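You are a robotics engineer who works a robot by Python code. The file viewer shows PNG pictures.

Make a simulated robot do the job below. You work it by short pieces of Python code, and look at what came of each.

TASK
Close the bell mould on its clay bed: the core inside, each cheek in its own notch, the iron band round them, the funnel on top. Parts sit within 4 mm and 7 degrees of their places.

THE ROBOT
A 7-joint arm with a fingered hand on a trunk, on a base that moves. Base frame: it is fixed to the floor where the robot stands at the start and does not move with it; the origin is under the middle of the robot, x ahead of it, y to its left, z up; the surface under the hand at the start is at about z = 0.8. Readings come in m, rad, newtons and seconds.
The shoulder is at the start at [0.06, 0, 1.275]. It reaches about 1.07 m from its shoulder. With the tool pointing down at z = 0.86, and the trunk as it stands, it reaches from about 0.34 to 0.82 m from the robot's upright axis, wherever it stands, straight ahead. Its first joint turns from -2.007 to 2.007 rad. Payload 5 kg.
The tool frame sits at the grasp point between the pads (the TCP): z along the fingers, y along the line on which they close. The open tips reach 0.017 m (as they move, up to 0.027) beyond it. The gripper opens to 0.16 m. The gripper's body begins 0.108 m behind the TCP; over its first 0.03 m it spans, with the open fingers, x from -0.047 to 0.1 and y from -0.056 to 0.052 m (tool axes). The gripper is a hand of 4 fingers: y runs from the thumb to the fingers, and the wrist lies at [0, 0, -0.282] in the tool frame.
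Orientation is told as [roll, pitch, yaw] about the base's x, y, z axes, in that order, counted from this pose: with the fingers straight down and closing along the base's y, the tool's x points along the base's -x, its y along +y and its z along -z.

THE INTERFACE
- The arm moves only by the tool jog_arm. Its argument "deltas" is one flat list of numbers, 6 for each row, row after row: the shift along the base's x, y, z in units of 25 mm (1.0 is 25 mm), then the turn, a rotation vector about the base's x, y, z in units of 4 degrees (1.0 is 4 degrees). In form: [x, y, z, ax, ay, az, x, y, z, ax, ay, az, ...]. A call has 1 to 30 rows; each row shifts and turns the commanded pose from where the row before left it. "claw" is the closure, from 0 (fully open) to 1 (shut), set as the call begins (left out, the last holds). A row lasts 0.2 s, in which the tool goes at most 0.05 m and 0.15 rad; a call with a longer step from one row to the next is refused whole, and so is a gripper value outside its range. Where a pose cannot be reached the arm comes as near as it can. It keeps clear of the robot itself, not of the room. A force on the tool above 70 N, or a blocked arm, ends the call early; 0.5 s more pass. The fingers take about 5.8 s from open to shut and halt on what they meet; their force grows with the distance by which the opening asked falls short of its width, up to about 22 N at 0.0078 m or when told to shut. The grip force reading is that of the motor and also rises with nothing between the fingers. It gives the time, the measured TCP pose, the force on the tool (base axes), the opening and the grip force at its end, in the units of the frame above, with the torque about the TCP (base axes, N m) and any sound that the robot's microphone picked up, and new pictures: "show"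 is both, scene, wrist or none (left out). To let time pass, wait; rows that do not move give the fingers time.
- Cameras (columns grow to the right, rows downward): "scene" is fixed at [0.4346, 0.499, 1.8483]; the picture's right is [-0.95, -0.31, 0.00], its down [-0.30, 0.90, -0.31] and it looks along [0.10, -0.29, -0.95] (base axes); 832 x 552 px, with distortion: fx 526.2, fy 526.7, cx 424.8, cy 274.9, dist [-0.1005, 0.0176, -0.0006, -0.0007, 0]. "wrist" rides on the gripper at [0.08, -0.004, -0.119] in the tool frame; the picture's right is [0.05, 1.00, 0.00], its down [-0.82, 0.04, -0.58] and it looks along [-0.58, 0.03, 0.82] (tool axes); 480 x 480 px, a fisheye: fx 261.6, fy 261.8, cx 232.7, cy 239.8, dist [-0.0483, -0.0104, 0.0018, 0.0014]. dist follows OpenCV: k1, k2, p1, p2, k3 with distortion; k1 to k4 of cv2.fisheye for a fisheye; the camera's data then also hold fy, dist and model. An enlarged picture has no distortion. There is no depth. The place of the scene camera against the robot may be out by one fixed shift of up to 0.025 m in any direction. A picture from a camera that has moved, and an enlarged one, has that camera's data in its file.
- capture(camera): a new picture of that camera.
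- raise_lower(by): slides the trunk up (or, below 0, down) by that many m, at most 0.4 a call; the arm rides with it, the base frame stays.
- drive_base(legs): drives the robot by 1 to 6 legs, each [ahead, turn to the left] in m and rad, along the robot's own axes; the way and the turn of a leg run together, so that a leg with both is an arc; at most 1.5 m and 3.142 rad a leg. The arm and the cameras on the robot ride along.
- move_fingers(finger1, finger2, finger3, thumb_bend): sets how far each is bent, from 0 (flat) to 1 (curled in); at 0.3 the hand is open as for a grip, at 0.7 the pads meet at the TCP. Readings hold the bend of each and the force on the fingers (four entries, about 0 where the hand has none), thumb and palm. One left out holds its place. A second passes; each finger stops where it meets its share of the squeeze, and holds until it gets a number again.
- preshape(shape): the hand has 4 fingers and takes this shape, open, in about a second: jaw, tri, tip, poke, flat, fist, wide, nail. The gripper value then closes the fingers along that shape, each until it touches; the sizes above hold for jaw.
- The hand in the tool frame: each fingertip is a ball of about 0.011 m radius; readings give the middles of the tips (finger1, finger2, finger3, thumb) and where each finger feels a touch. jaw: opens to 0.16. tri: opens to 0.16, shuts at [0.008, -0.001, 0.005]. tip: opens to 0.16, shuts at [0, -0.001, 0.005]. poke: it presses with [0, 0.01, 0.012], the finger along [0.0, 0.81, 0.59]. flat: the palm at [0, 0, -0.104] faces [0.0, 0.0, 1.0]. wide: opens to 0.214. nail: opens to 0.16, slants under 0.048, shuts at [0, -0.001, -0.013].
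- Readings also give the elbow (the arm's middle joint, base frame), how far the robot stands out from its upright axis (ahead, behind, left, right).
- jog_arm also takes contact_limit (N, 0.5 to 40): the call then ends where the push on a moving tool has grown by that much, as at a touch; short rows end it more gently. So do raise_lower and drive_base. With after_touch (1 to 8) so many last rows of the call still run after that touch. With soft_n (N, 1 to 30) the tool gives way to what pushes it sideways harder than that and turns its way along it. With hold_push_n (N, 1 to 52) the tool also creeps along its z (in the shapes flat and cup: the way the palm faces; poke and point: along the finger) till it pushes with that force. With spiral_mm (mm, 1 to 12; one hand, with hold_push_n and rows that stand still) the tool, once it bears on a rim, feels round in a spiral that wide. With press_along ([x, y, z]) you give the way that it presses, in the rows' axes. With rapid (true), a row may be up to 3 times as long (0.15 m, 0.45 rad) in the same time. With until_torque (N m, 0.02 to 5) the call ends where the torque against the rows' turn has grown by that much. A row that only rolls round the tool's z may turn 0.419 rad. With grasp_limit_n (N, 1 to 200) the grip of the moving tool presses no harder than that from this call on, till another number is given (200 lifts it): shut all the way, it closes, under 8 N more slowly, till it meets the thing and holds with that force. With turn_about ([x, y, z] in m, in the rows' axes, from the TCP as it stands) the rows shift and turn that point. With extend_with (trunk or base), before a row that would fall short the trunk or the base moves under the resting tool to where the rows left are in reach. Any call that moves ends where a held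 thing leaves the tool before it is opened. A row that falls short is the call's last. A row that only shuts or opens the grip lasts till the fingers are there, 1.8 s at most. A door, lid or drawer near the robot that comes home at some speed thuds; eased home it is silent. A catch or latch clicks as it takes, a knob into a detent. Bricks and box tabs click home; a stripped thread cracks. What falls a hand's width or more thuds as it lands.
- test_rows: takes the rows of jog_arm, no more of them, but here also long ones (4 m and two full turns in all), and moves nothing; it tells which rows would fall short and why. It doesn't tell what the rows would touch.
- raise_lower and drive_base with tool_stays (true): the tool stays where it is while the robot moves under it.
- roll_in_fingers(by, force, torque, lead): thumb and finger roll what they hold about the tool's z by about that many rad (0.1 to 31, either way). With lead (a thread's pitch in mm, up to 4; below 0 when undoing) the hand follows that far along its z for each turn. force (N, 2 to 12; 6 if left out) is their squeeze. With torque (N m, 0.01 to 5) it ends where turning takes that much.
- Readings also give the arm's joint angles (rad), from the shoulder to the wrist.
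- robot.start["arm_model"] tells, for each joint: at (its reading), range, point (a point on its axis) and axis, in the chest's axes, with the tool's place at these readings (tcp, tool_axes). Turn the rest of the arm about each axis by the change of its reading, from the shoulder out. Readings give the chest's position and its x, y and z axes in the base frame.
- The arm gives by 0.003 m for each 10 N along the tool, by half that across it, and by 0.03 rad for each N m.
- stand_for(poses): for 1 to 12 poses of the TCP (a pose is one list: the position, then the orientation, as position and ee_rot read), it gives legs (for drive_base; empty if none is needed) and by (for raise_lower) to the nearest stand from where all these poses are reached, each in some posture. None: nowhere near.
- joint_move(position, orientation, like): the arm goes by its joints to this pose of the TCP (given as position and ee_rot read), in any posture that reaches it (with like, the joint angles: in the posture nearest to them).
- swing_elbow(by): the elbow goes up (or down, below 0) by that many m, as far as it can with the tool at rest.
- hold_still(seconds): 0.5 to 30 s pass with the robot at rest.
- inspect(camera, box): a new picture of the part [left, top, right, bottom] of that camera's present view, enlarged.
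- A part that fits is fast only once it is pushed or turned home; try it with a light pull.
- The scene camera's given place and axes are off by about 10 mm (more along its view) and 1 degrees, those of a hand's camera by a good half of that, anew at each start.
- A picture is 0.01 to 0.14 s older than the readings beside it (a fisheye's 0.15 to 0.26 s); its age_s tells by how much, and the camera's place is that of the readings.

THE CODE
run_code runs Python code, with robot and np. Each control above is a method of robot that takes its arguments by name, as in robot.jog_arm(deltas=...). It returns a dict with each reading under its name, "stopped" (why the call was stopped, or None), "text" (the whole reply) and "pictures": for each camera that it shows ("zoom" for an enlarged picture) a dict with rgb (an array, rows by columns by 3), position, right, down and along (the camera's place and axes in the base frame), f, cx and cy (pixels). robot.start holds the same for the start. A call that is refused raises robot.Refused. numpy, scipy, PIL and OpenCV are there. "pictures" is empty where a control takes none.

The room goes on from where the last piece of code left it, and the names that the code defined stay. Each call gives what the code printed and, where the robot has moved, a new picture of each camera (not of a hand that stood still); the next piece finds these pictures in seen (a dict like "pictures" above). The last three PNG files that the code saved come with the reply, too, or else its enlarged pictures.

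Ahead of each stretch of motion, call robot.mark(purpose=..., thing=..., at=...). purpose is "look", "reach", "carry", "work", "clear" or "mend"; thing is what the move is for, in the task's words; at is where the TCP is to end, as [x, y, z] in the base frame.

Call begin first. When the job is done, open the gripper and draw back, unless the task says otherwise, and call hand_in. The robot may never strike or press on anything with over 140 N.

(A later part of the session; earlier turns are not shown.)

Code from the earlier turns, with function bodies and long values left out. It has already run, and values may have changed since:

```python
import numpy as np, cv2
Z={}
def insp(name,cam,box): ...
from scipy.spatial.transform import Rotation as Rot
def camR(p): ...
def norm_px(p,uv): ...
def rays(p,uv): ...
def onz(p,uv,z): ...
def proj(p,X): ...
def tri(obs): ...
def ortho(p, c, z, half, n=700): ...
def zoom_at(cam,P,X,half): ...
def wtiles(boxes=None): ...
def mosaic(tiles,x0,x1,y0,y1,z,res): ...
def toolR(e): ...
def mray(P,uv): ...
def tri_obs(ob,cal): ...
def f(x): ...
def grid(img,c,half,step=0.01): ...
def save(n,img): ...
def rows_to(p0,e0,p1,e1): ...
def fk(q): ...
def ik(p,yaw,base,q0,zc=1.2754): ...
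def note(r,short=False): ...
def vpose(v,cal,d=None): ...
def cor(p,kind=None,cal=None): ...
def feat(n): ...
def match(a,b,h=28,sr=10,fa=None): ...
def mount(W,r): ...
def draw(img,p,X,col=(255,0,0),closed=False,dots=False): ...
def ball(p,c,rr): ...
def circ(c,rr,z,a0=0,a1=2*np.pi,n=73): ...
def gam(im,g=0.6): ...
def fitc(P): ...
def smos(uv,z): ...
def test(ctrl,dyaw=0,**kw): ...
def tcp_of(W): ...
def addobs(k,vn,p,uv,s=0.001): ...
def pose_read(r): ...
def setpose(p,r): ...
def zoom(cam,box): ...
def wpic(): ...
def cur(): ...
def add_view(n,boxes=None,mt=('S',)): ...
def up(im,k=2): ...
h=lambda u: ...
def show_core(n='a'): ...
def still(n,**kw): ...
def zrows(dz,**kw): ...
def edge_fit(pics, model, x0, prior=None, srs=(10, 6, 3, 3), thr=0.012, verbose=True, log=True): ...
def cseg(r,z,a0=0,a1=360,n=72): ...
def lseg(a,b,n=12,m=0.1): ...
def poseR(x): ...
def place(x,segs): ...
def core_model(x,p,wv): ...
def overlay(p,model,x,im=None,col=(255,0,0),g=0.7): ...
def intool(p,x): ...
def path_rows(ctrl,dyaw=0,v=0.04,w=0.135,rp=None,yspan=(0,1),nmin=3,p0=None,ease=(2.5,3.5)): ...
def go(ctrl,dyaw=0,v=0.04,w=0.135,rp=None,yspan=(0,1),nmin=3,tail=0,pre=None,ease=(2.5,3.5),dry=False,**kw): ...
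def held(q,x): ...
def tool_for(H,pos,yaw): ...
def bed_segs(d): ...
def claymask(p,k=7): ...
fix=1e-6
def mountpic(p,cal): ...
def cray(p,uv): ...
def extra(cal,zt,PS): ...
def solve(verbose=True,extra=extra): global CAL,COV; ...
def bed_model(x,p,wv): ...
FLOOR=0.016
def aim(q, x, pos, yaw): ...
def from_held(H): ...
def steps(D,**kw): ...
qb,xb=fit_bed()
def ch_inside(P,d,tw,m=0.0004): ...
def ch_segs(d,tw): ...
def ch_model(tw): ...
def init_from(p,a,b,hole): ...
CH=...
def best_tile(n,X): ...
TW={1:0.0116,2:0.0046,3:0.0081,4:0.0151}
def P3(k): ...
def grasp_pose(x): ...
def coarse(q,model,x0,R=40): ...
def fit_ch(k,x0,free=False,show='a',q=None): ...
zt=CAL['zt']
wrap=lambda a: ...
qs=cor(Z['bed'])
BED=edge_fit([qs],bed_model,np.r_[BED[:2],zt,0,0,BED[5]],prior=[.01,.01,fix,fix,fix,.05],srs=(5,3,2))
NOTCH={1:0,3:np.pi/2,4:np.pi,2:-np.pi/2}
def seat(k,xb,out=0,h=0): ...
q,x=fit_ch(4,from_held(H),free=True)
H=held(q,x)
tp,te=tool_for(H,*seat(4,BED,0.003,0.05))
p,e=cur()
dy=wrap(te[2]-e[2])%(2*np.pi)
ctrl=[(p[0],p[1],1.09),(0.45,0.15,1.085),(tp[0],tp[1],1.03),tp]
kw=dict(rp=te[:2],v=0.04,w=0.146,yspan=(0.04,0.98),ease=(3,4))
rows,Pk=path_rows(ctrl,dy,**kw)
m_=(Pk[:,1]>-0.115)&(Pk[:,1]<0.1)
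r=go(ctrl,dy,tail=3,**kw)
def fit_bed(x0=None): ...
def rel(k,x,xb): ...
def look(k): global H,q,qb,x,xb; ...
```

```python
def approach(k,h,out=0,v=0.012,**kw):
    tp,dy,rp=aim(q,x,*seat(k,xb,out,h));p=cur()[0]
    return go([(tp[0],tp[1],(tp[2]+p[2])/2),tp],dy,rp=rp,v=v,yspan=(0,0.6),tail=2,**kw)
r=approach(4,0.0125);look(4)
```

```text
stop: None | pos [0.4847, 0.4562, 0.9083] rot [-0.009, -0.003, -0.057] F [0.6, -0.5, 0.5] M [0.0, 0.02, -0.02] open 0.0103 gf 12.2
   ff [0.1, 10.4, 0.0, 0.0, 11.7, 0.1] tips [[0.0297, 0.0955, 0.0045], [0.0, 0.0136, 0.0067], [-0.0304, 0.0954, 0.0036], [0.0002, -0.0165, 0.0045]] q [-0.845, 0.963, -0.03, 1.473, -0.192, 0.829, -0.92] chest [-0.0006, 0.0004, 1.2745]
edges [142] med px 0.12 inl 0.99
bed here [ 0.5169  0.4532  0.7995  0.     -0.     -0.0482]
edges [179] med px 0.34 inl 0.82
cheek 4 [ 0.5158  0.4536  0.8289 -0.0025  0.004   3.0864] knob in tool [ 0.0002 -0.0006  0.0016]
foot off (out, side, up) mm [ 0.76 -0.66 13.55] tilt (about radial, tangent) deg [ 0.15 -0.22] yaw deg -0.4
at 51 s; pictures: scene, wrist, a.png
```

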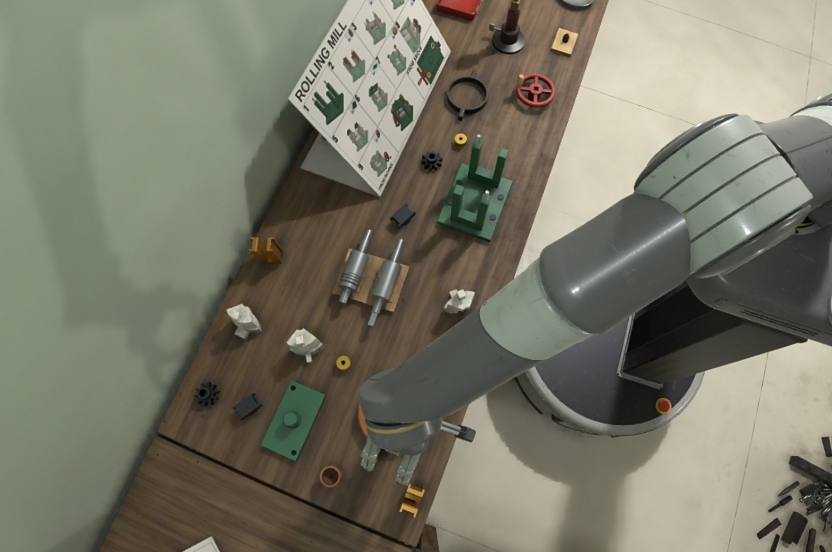

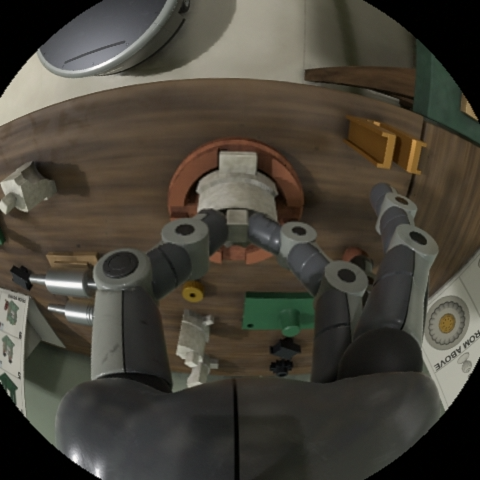

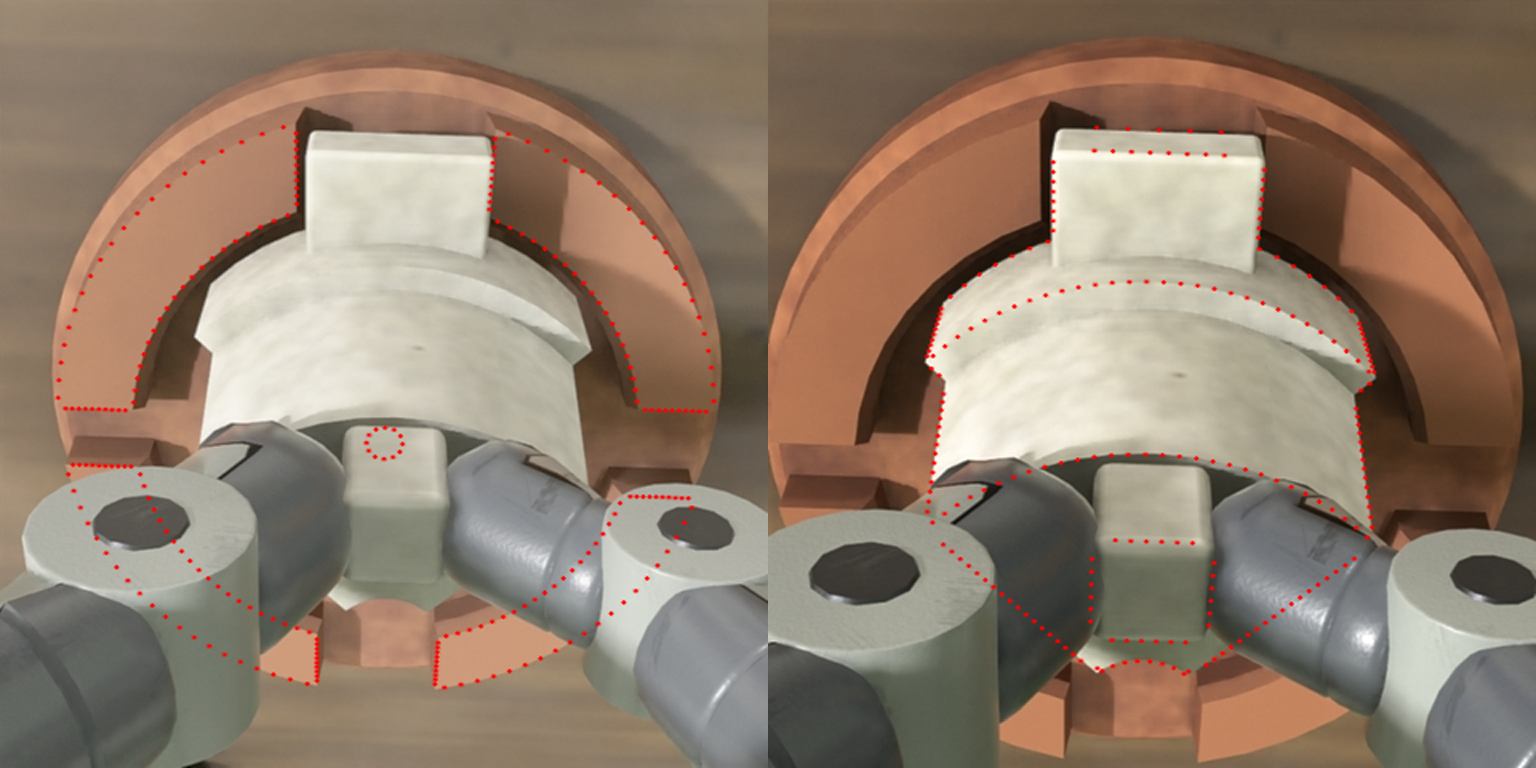

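```python
def lower(k,out=0.0003,gain=0.6,over=0.0008):
    tp,dy,rp=aim(q,x,*seat(k,xb,out,0));p,e=cur()
    s,a=seat(k,xb);d=rel(k,x,xb);dxy=-gain*(Rot.from_euler('z',a).as_matrix()@[d[0]-out,d[1],0])
    dz=d[2]+over;n=int(np.ceil((dz-0.0025)/0.0035))
    rows=np.zeros((n+2+2,6));rows[:n,2]=-(dz-0.0025)/n;rows[n,2]=-0.0015;rows[n+1,2]=-0.001;rows[0,:2]=dxy[:2];rows[:,:3]/=0.025;rows[0,5]=gain*np.degrees(dy)/4
    r=note(robot.jog_arm(deltas=rows.ravel().tolist(),contact_limit=4));print(r.get('mean force'));return r
r=lower(4);look(4)
```

```text
foot off (out, side, up) mm [ 0.76 -0.66 13.55] tilt (about radial, tangent) deg [ 0.15 -0.22] yaw deg -0.4
stop: stopped in row 8: the force on the tool changed by as much as was asked; the commanded pose now lies on the row's line, as far along as the tool got | pos [0.4849, 0.4576, 0.8948] rot [-0.009, -0.003, -0.057] F [-0.4, -1.1, 0.3] M [-0.04, -0.02, 0.01] open 0.0103 gf 12.0
   ff [0.0, 10.4, 0.1, 0.2, 14.4, 0.0] tips [[0.0297, 0.0955, 0.0045], [0.0, 0.0136, 0.0067], [-0.0304, 0.0954, 0.0036], [0.0002, -0.0165, 0.0045]] q [-0.845, 0.99, -0.028, 1.463, -0.19, 0.81, -0.913] chest [-0.0006, 0.0003, 1.2745]
[-0.03, -1.38, 1.68]
edges [145] med px 0.11 inl 0.99
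bed here [ 0.5167  0.4545  0.7993  0.     -0.     -0.0482]
edges [171] med px 0.39 inl 0.79
cheek 4 [0.5161 0.4556 0.8155 0.008  0.0009 3.0966] knob in tool [ 0.0003 -0.0012  0.0015]
foot off (out, side, up) mm [ 0.21 -0.98  0.31] tilt (about radial, tangent) deg [-0.45 -0.07] yaw deg 0.18
at 54 s; pictures: scene, wrist, a.png
```

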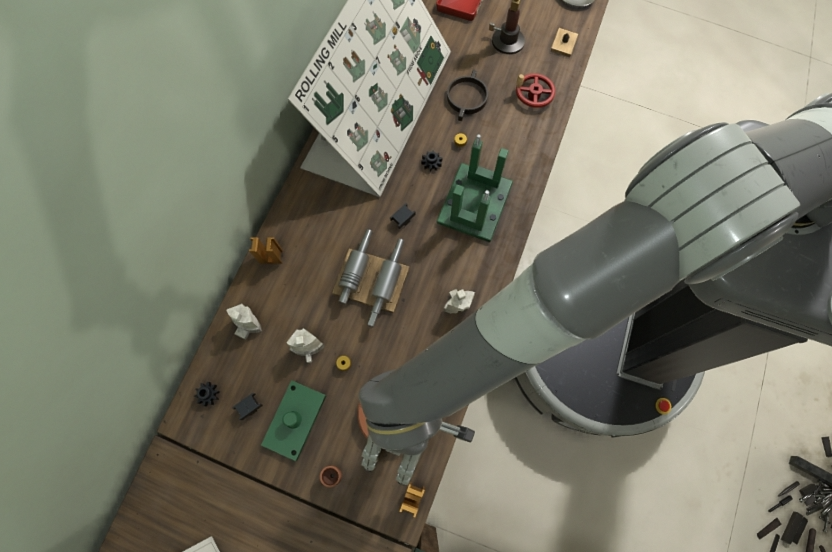

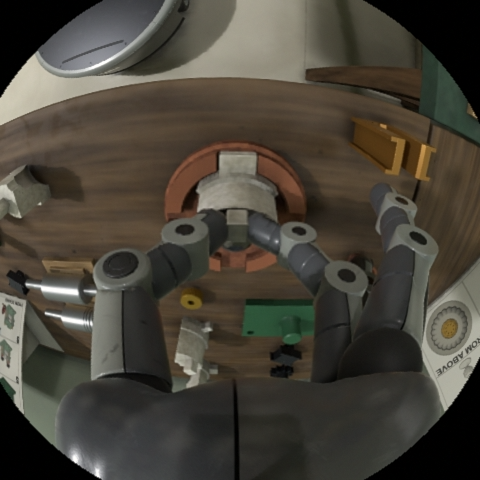

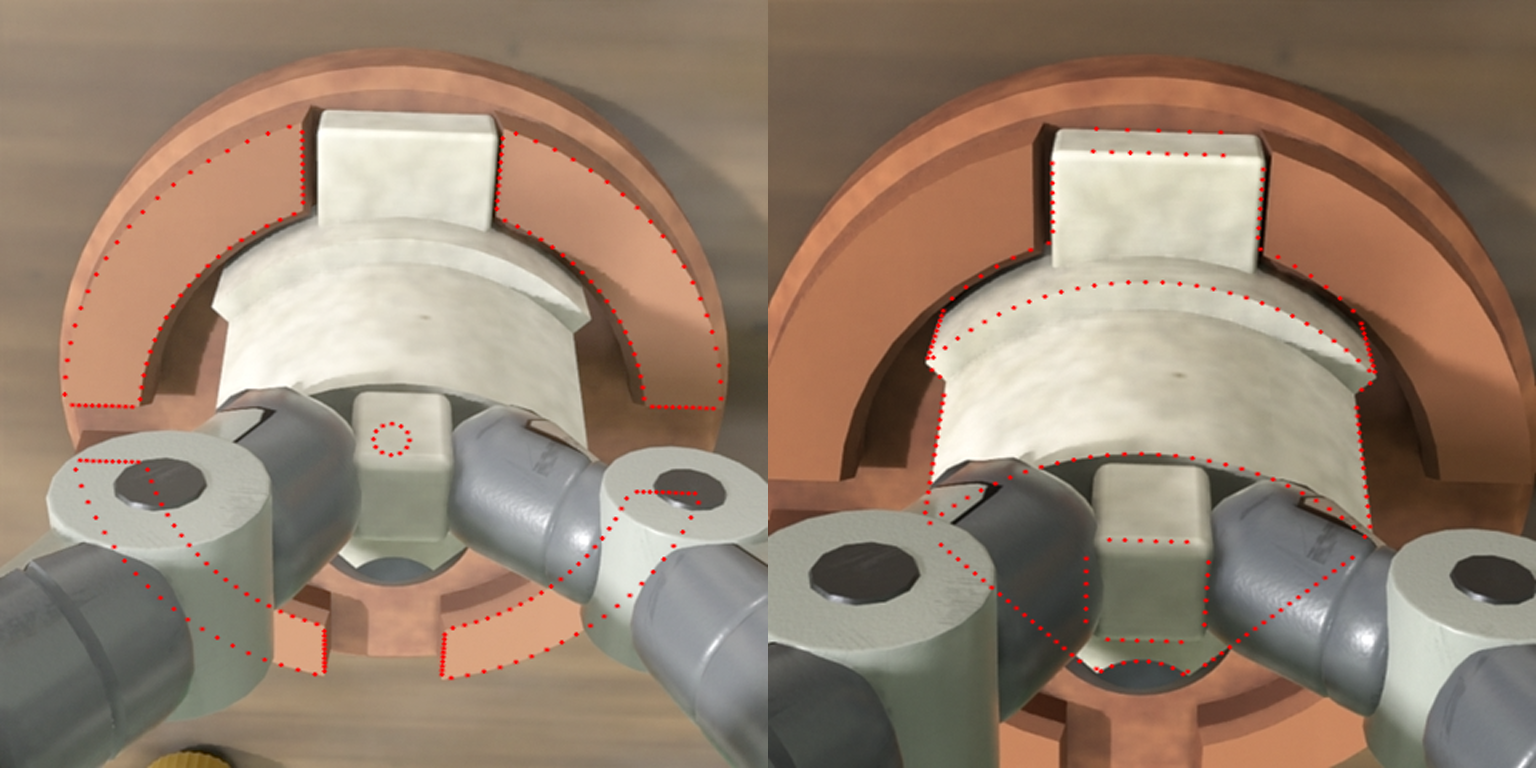

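```python
def grasp_pose(x,turn=-np.pi):
    yaw=x[5]+turn
    return x[:3]+poseR(x)@[0.0312,0,0.0797]+toolR([0,0,yaw])@[0,0.0012,0],yaw
def release(thing,claw=0.84):
    robot.mark(purpose='clear',thing=thing,at=(cur()[0]+[0,0,0.003]).tolist())
    r=zrows([0,0,0.001,0.002],claw=claw);return r
CH[3]=edge_fit([cor(Z['ch3'])],ch_model(TW[3]),np.r_[CH[3][:2],zt,0,0,CH[3][5]],prior=[.005,.005,fix,fix,fix,.1],srs=(6,4,2));print(CH[3])
r=release('the cheek with the widest tab');assert r['opening']>0.02
gp,gy=grasp_pose(CH[3],0);p,e=cur()
robot.mark(purpose='reach',thing='the cheek with the 16 mm tab',at=gp.tolist())
r=go([(p[0],p[1],0.965),(gp[0],gp[1],0.96),gp+[0,0,0.026]],wrap(gy-e[2]),rp=(0,0),yspan=(0.15,0.85),v=0.036,pre=[0.01],ease=(2,4),tail=3)
q,x=fit_ch(3,CH[3])
def scene_check(ks,n='b'):
    qs=cor(zoom('scene',[340,365,450,460]));Z['sc']=qs
    b=edge_fit([claymask(qs)],bed_model,BED,prior=[.01,.01,fix,fix,fix,.05],srs=(5,3,2));print('bed',b);im=gam(qs['rgb'],.9)
    for k in ks:
        s,a=seat(k,b);xx=edge_fit([qs],ch_model(TW[k]),np.r_[s,0,0,a],prior=[.005,.005,fix,fix,fix,.1],srs=(5,3,2),verbose=False);print(k,end=' ');rel(k,xx,b)
    save(n,up(im,1.5))
scene_check([4])
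```

```text
edges [169] med px 0.21 inl 0.98
[ 0.4458  0.2365  0.7989  0.     -0.     -0.8216]
stop: None | pos [0.4858, 0.4563, 0.8971] rot [-0.009, -0.003, -0.057] F [0.5, -0.4, -0.5] M [-0.02, 0.01, 0.02] open 0.0273 gf 0.1
   ff [0.1, 0.1, 0.0, 0.1, 0.0, 0.1] tips [[0.0297, 0.1229, -0.0129], [0.0002, 0.0234, 0.007], [-0.0303, 0.1233, -0.0129], [-0.0004, -0.0258, 0.0035]] q [-0.843, 0.986, -0.026, 1.463, -0.19, 0.812, -0.915] chest [-0.0005, 0.0004, 1.2745]
stop: None | pos [0.4667, 0.2153, 0.9041] rot [-0.001, 0.0, -0.814] F [-0.3, 0.3, 0.0] M [-0.02, -0.02, -0.02] open 0.0277 gf 0.1
   ff [0.0, 0.0, 0.0, 0.0, 0.0, 0.1] tips [[0.0295, 0.1216, -0.0114], [0.0002, 0.0234, 0.007], [-0.0303, 0.1233, -0.0129], [-0.0004, -0.0258, 0.0035]] q [-0.604, 0.726, -0.134, 2.061, 0.141, 0.428, -0.593] chest [-0.0001, 0.001, 1.2759]
edges [152] med px 0.16 inl 0.92
cheek 3 [ 0.4452  0.2368  0.7984  0.      0.     -0.8195] knob in tool [-0.0013 -0.001   0.028 ]
edges [240] med px 0.08 inl 1.0
bed [ 0.5182  0.4528  0.7989 -0.     -0.     -0.0467]
4 foot off (out, side, up) mm [ 0.14 -0.84  0.  ] tilt (about radial, tangent) deg [ 0. -0.] yaw deg -0.26
at 59 s; pictures: scene, wrist, a.png, b.png
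```

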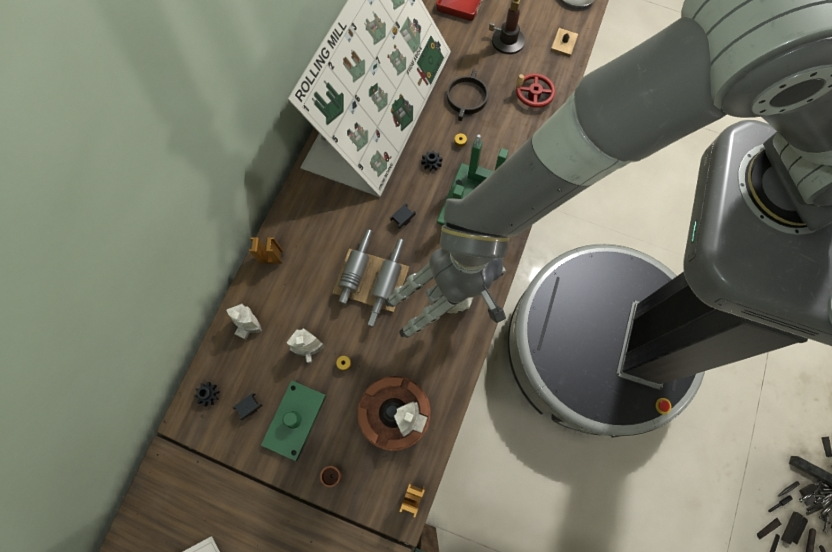

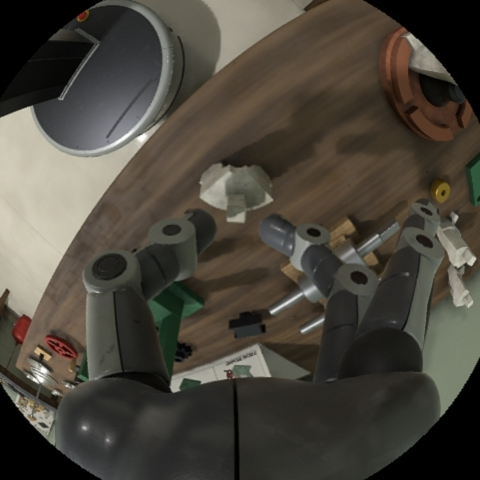

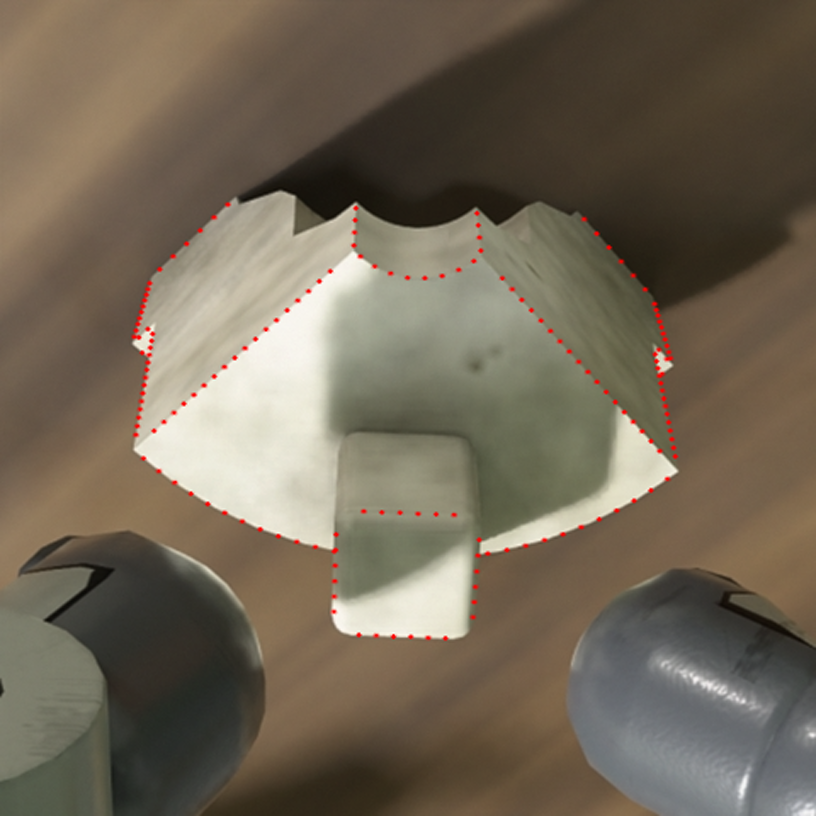

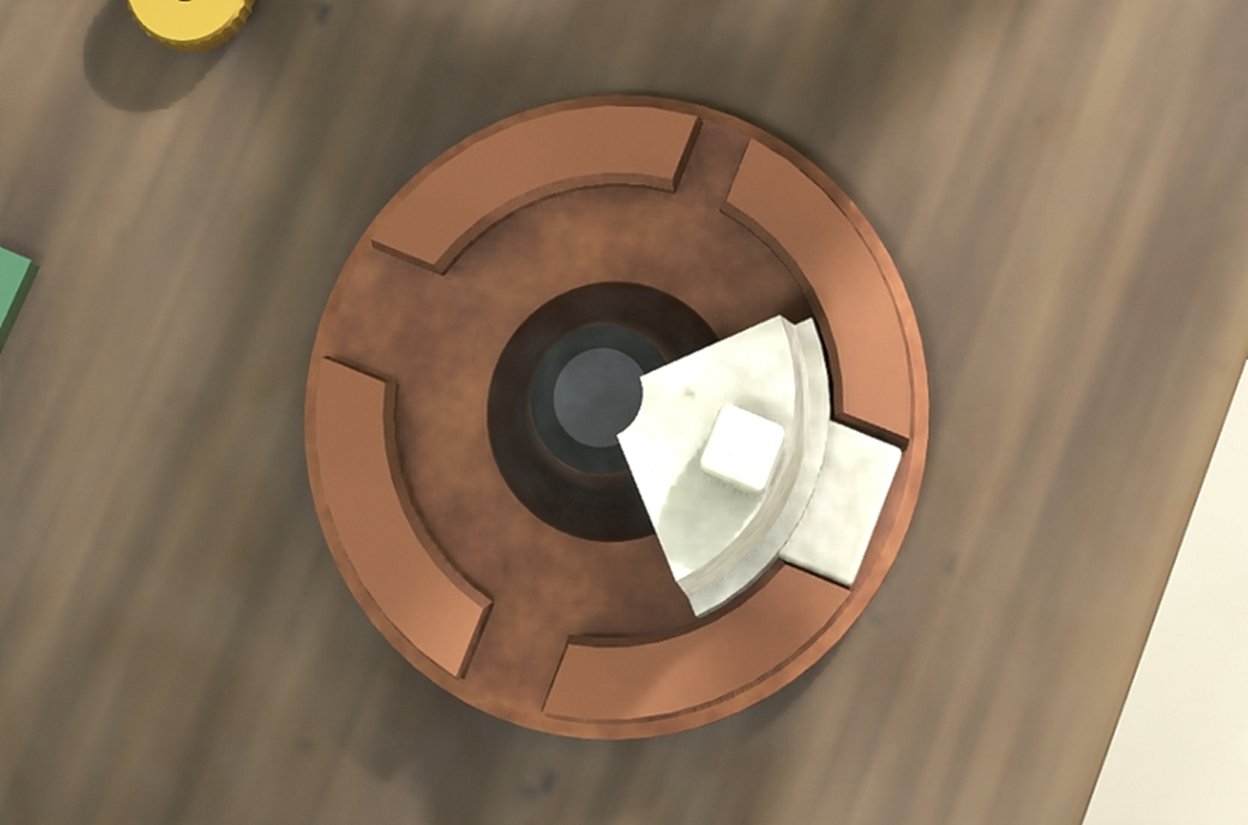

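```python
def descend(k,turn):
    global q,x
    gp,gy=grasp_pose(x,turn);p,e=cur()
    r=go([gp+[0,0,0.012],gp],wrap(gy-e[2]),rp=(0,0),v=0.01,tail=2);print(r.get('touch'))
    q,x=fit_ch(k,x);return q['Rt'].T@(x[:3]+poseR(x)@[0.0317,0,0.0777]-q['tcp'])
def close(k):
    global q,x,H
    r=still(10,claw=1.0,grasp_limit_n=12);print(r.get('touch'),r.get('mean force'))
    q,x=fit_ch(k,x,free=True);H=held(q,x);return r
kn=descend(3,0)
if abs(kn[0])<0.0022 and abs(kn[1]+0.001)<0.002 and 0.0<kn[2]<0.0027: r=close(3)
```

```text
stop: None | pos [0.4673, 0.2139, 0.8783] rot [0.001, -0.001, -0.825] F [0.1, -0.8, -0.4] M [0.02, -0.03, -0.01] open 0.0277 gf 0.0
   ff [0.0, 0.0, 0.0, 0.1, 0.1, 0.0] tips [[0.0295, 0.1216, -0.0114], [0.0002, 0.0234, 0.007], [-0.0303, 0.1233, -0.0129], [-0.0004, -0.0258, 0.0035]] q [-0.586, 0.787, -0.115, 2.042, 0.164, 0.377, -0.583] chest [-0.0001, 0.001, 1.2759]
None
edges [132] med px 0.24 inl 0.9
cheek 3 [ 0.4451  0.2359  0.7979  0.     -0.     -0.8202] knob in tool [-0.0004 -0.0012  0.0027]
stop: None | pos [0.4674, 0.214, 0.8781] rot [0.001, -0.001, -0.825] F [0.2, 0.3, 0.8] M [0.02, -0.05, -0.02] open 0.0116 gf 11.9
   ff [0.0, 10.3, 0.1, 0.0, 10.1, 0.0] tips [[0.0294, 0.0949, 0.0037], [-0.0012, 0.0146, 0.0058], [-0.0303, 0.0941, 0.0036], [-0.0005, -0.0166, 0.0035]] q [-0.586, 0.787, -0.115, 2.042, 0.164, 0.375, -0.583] chest [-0.0001, 0.001, 1.2759]
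[None, [0.0002, 0.0066, 0.0061], None, [-0.0003, -0.0073, 0.0045]] [-0.06, 0.23, 0.09]
edges [130] med px 0.11 inl 0.93
cheek 3 [ 0.4457  0.2363  0.7981 -0.0045  0.0045 -0.8216] knob in tool [-0.0006 -0.0003  0.0023]
at 64 s; pictures: scene, wrist, a.png
```

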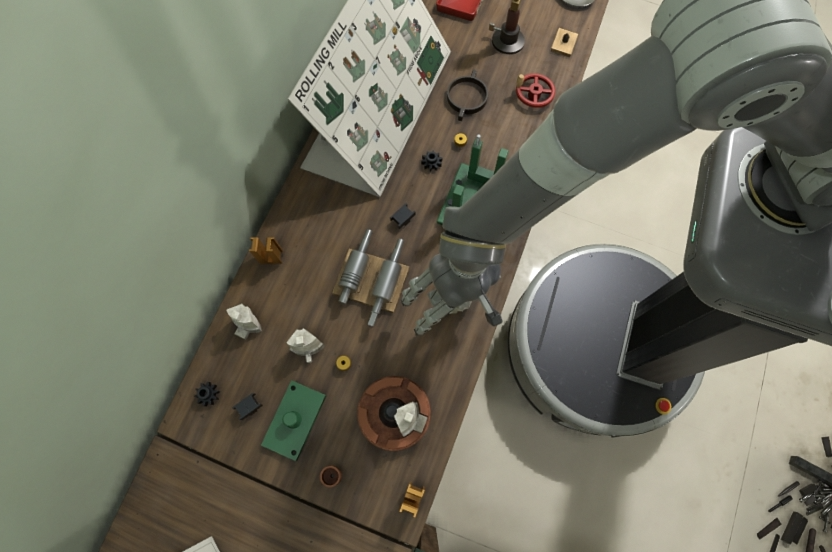

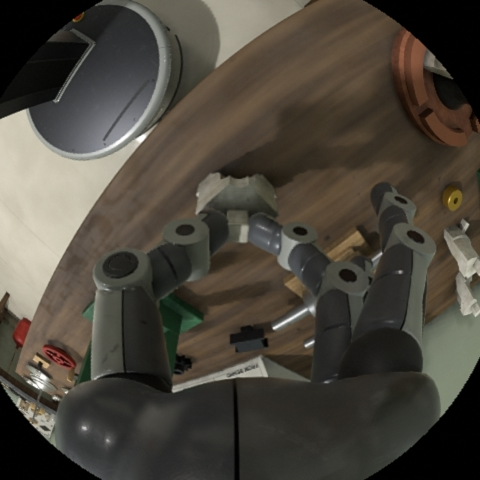

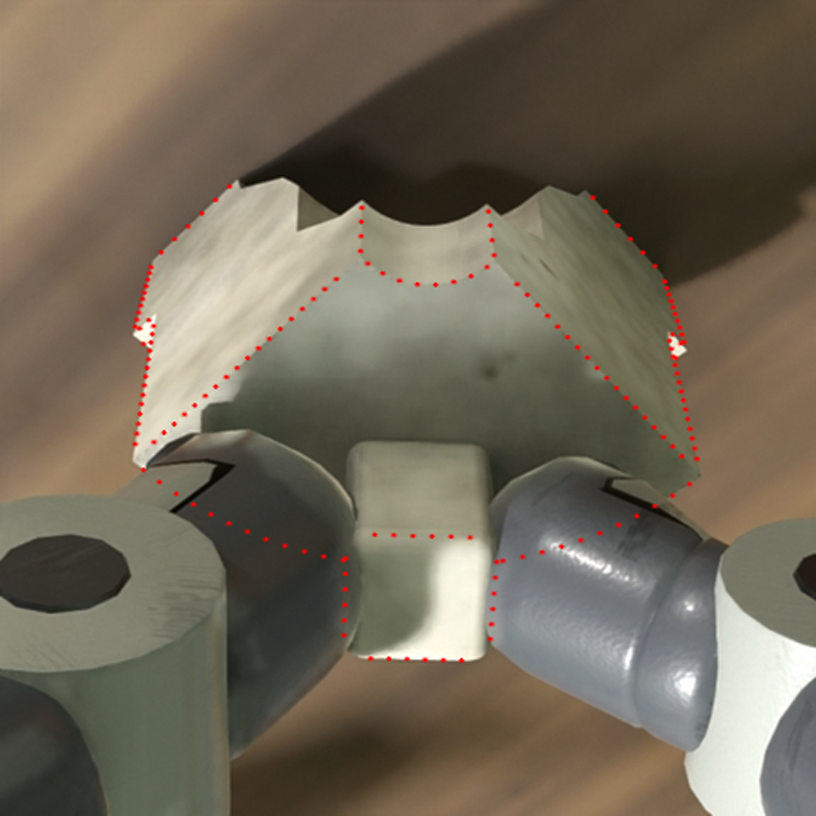

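```python
robot.mark(purpose='carry',thing='the cheek with the 16 mm tab',at=tool_for(H,*seat(3,BED))[0].tolist())
r=zrows([0.002,0.004,0.006,0.006,0.003,0,0]);print(r.get('touch'),r.get('mean force'))
q,x=fit_ch(3,from_held(H),free=True)
H=held(q,x);tp,te=tool_for(H,*seat(3,BED,0.008,0.045));p,e=cur();dy=wrap(te[2]-e[2]);print(tp,te,np.degrees(dy))
tp=tp+[0.004,0,0]
ctrl=[(p[0],p[1],0.99),(0.535,0.37,1.0),(tp[0]+0.012,tp[1]+0.012,1.0),tp]
kw=dict(rp=te[:2],v=0.034,w=0.14,yspan=(0.03,0.88),ease=(3,4))
go(ctrl,dy,dry=True,**kw)
```

```text
stop: None | pos [0.468, 0.2144, 0.8997] rot [0.001, -0.001, -0.825] F [0.1, -0.2, -1.0] M [0.0, -0.03, -0.01] open 0.0116 gf 11.6
   ff [0.0, 10.2, 0.0, 0.1, 10.3, 0.0] tips [[0.0294, 0.0949, 0.0037], [-0.0012, 0.0146, 0.0058], [-0.0303, 0.0941, 0.0036], [-0.0005, -0.0166, 0.0035]] q [-0.599, 0.737, -0.129, 2.059, 0.143, 0.417, -0.583] chest [-0.0001, 0.001, 1.2759]
[None, [-0.0001, 0.0065, 0.0054], None, [0.0, -0.0069, 0.0033]] [0.27, -0.05, -0.83]
edges [132] med px 0.12 inl 0.96
cheek 3 [ 0.4457  0.2361  0.8198 -0.0128  0.0118 -0.8225] knob in tool [-0.0005 -0.0002  0.0021]
[0.5198 0.4923 0.9398] [0.0183 0.0004 1.5217] 134.4546852567277
21 [[  0.468   0.215   0.911 -47.269]
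 [  0.469   0.216   0.925 -41.997]
 [  0.471   0.221   0.944 -33.978]
 [  0.474   0.229   0.962 -25.959]
 [  0.48    0.241   0.976 -17.94 ]
 [  0.486   0.257   0.987  -9.921]
 [  0.494   0.274   0.993  -1.902]
 [  0.502   0.293   0.995   6.117]
 [  0.509   0.311   0.996  14.136]
 [  0.516   0.33    0.997  22.154]
 [  0.522   0.349   0.998  30.173]
 [  0.527   0.368   0.999  38.192]
 [  0.531   0.388   0.999  46.211]
 [  0.534   0.408   1.     54.23 ]
 [  0.535   0.427   1.     62.249]
 [  0.535   0.447   1.     70.268]
 [  0.535   0.467   0.996  78.287]
 [  0.533   0.484   0.986  86.305]
 [  0.529   0.494   0.965  87.186]
 [  0.525   0.494   0.948  87.186]
 [  0.524   0.492   0.94   87.186]]
every row is in reach
fingertips at the last pose, as now bent (base frame): [[0.427, 0.467, 0.937], [0.509, 0.493, 0.934], [0.43, 0.527, 0.937], [0.541, 0.492, 0.936]]
at 65 s; pictures: scene, wrist, a.png
```

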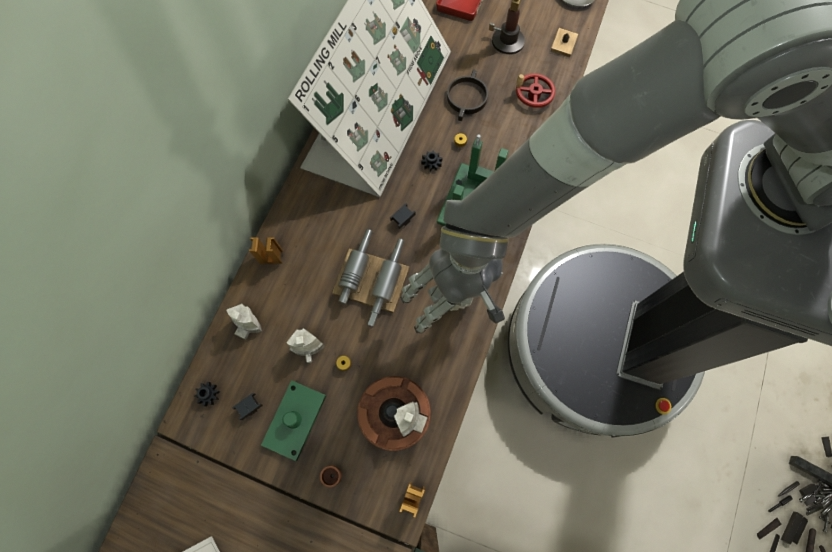

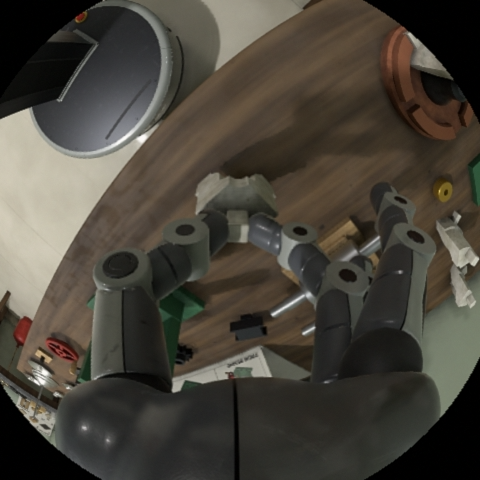

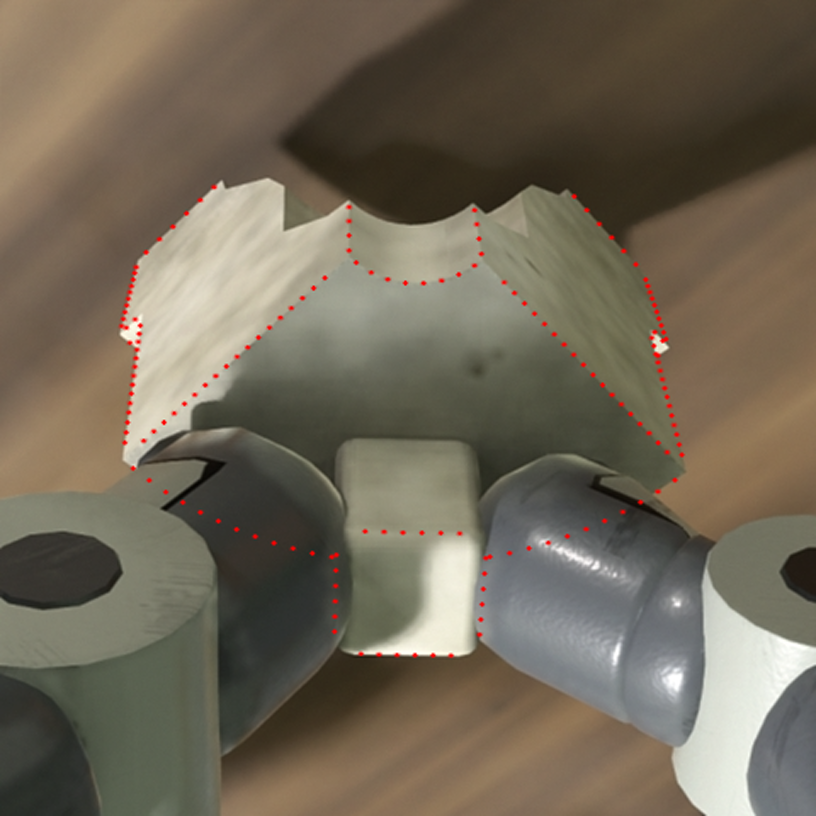

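```python
r=go(ctrl,dy,tail=3,**kw);print(r.get('touch'))
look(3)
```

```text
stop: None | pos [0.5232, 0.4925, 0.9393] rot [0.012, -0.005, 1.513] F [-0.1, -0.4, -1.4] M [-0.05, 0.0, 0.01] open 0.0116 gf 12.2
   ff [0.1, 10.2, 0.0, 0.0, 10.5, 0.0] tips [[0.0294, 0.0949, 0.0037], [-0.0012, 0.0146, 0.0058], [-0.0303, 0.0941, 0.0036], [-0.0001, -0.0171, 0.0032]] q [-0.611, 1.051, 0.344, 1.248, -0.648, 1.059, -2.354] chest [0.0004, 0.0007, 1.2757]
[None, [0.0003, 0.007, 0.0058], None, [-0.0002, -0.0067, 0.0037]]
edges [152] med px 0.1 inl 0.99
bed here [ 0.5178  0.4533  0.7986  0.     -0.     -0.0497]
edges [127] med px 0.12 inl 0.94
cheek 3 [ 0.5223  0.4617  0.8591  0.0044 -0.008   1.5155] knob in tool [-0.0005 -0.0002  0.0023]
foot off (out, side, up) mm [ 8.24 -4.29 44.67] tilt (about radial, tangent) deg [-0.45 -0.27] yaw deg -0.32
at 70 s; pictures: scene, wrist, a.png
```

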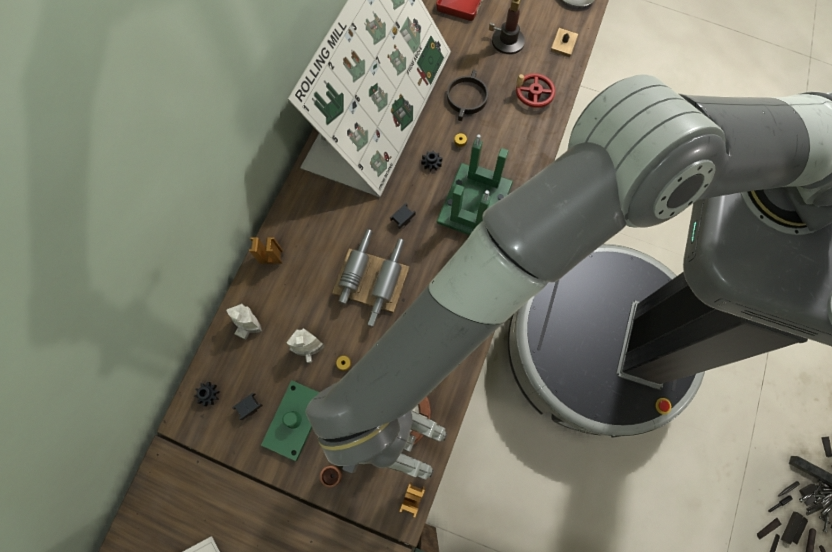

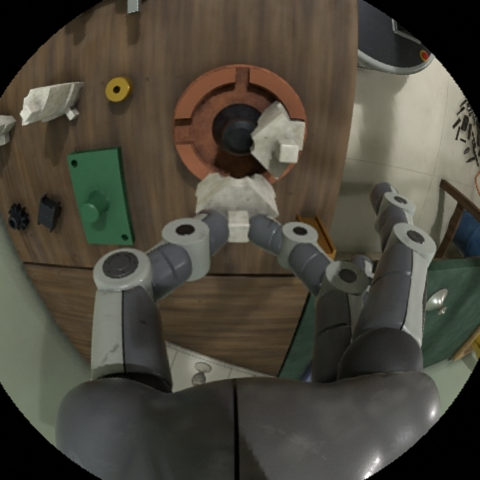

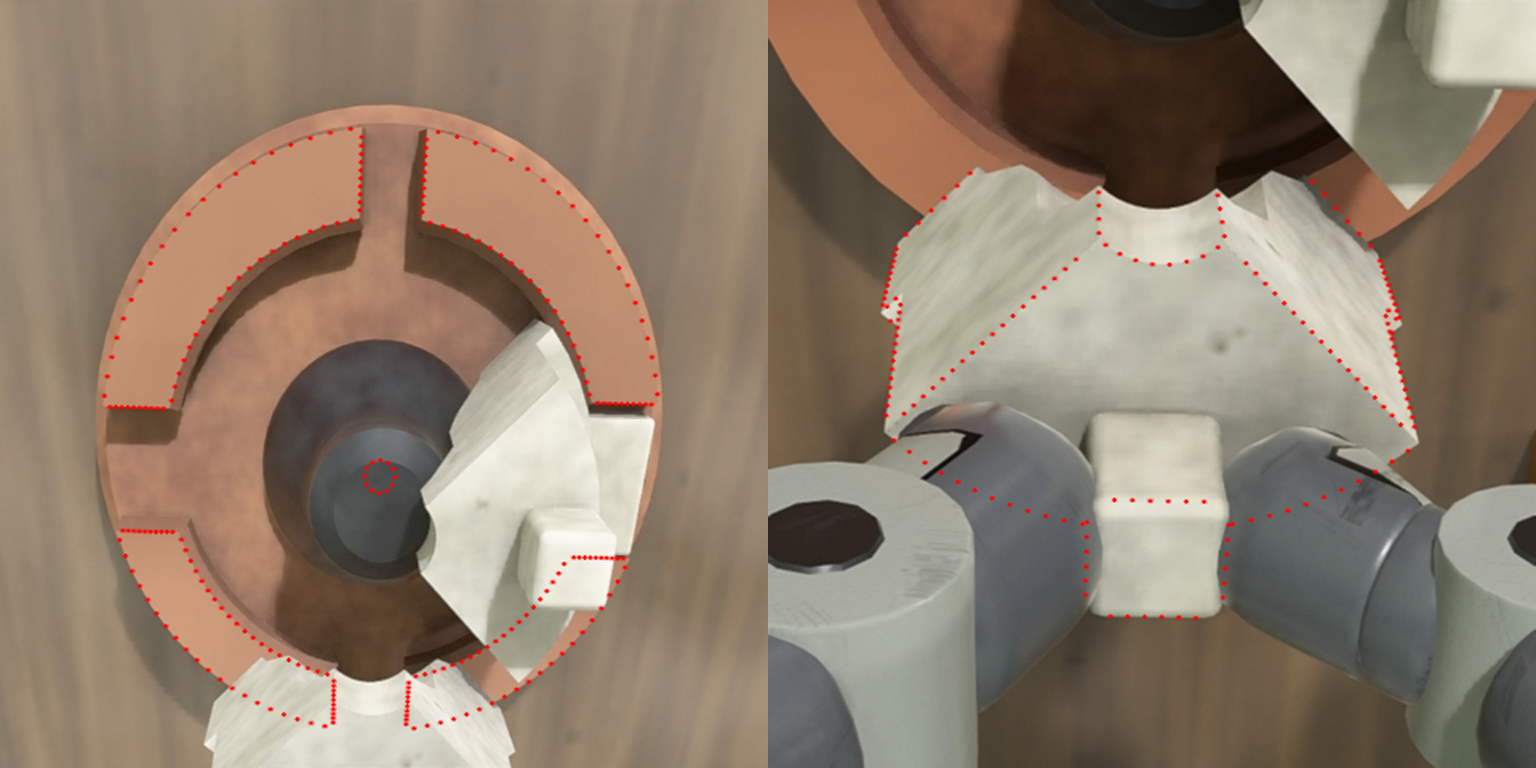

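```python
def approach(k,h,out=0,side=0,v=0.011,**kw):
    s,a=seat(k,xb,out,h);s=s+side*np.array([-np.sin(a),np.cos(a),0])
    tp,dy,rp=aim(q,x,s,a);p=cur()[0]
    return go([tp],dy,rp=rp,v=v,yspan=(0,0.6),tail=2,**kw)
r=approach(3,0.0125,0.0018,-0.0005);look(3)
```

```text
stop: None | pos [0.5192, 0.4872, 0.9076] rot [0.025, 0.006, 1.523] F [0.0, 0.1, -0.5] M [0.03, -0.02, -0.03] open 0.0116 gf 12.6
   ff [0.0, 10.1, 0.1, 0.0, 10.4, 0.1] tips [[0.0294, 0.0949, 0.0037], [-0.0012, 0.0146, 0.0058], [-0.0303, 0.0941, 0.0036], [-0.0001, -0.0171, 0.0032]] q [-0.609, 1.101, 0.339, 1.243, -0.651, 1.028, -2.349] chest [0.0002, 0.0005, 1.2757]
edges [137] med px 0.11 inl 0.98
bed here [ 0.5167  0.4549  0.7989  0.     -0.     -0.0483]
edges [97] med px 0.15 inl 0.88
cheek 3 [ 0.5175  0.4555  0.8279 -0.0058  0.0056  1.5262] knob in tool [-0.0005 -0.0002  0.0022]
foot off (out, side, up) mm [ 0.3  -0.58 12.8 ] tilt (about radial, tangent) deg [0.3  0.35] yaw deg 0.21
at 72 s; pictures: scene, wrist, a.png
```

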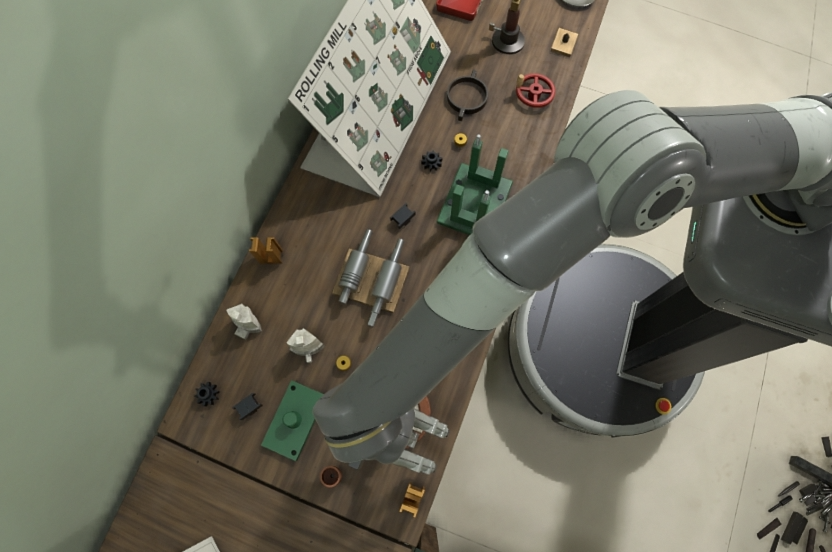

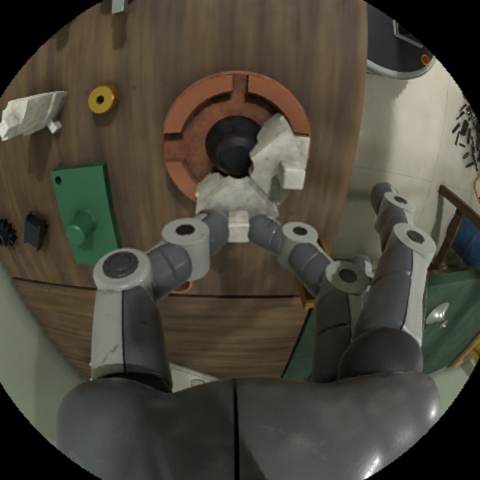

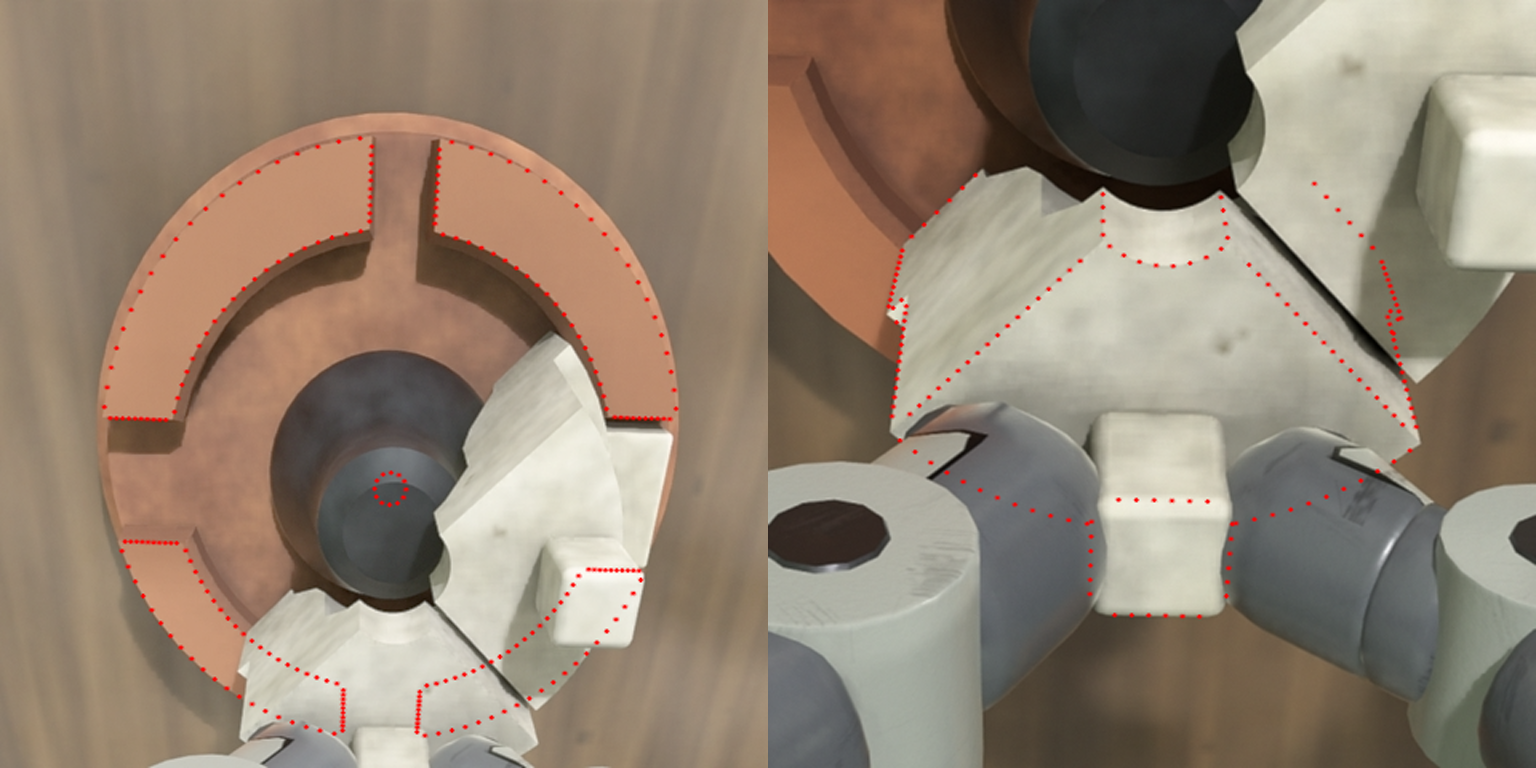

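```python
r=lower(3,out=0.0006,gain=0.5,over=0.0005);look(3)
```

```text
foot off (out, side, up) mm [ 0.3  -0.58 12.8 ] tilt (about radial, tangent) deg [0.3  0.35] yaw deg 0.21
stop: None | pos [0.5202, 0.4873, 0.8957] rot [0.023, 0.007, 1.523] F [0.4, -0.4, 0.1] M [0.02, 0.02, -0.02] open 0.0116 gf 11.9
   ff [0.0, 10.5, 0.0, 0.0, 10.7, 0.0] tips [[0.0294, 0.0949, 0.0037], [-0.0012, 0.0146, 0.0058], [-0.0303, 0.0941, 0.0036], [-0.0001, -0.0171, 0.0032]] q [-0.611, 1.126, 0.337, 1.229, -0.653, 1.016, -2.346] chest [0.0002, 0.0006, 1.2757]
[-0.2, -0.58, 0.53]
edges [141] med px 0.11 inl 0.97
bed here [ 0.5173  0.4543  0.7997  0.     -0.     -0.0477]
edges [99] med px 0.26 inl 0.83
cheek 3 [ 0.5177  0.4544  0.8177 -0.0072  0.0057  1.5182] knob in tool [0.0007 0.0003 0.0005]
foot off (out, side, up) mm [-0.32 -0.58  1.79] tilt (about radial, tangent) deg [0.31 0.43] yaw deg -0.28
at 74 s; pictures: scene, wrist, a.png
```

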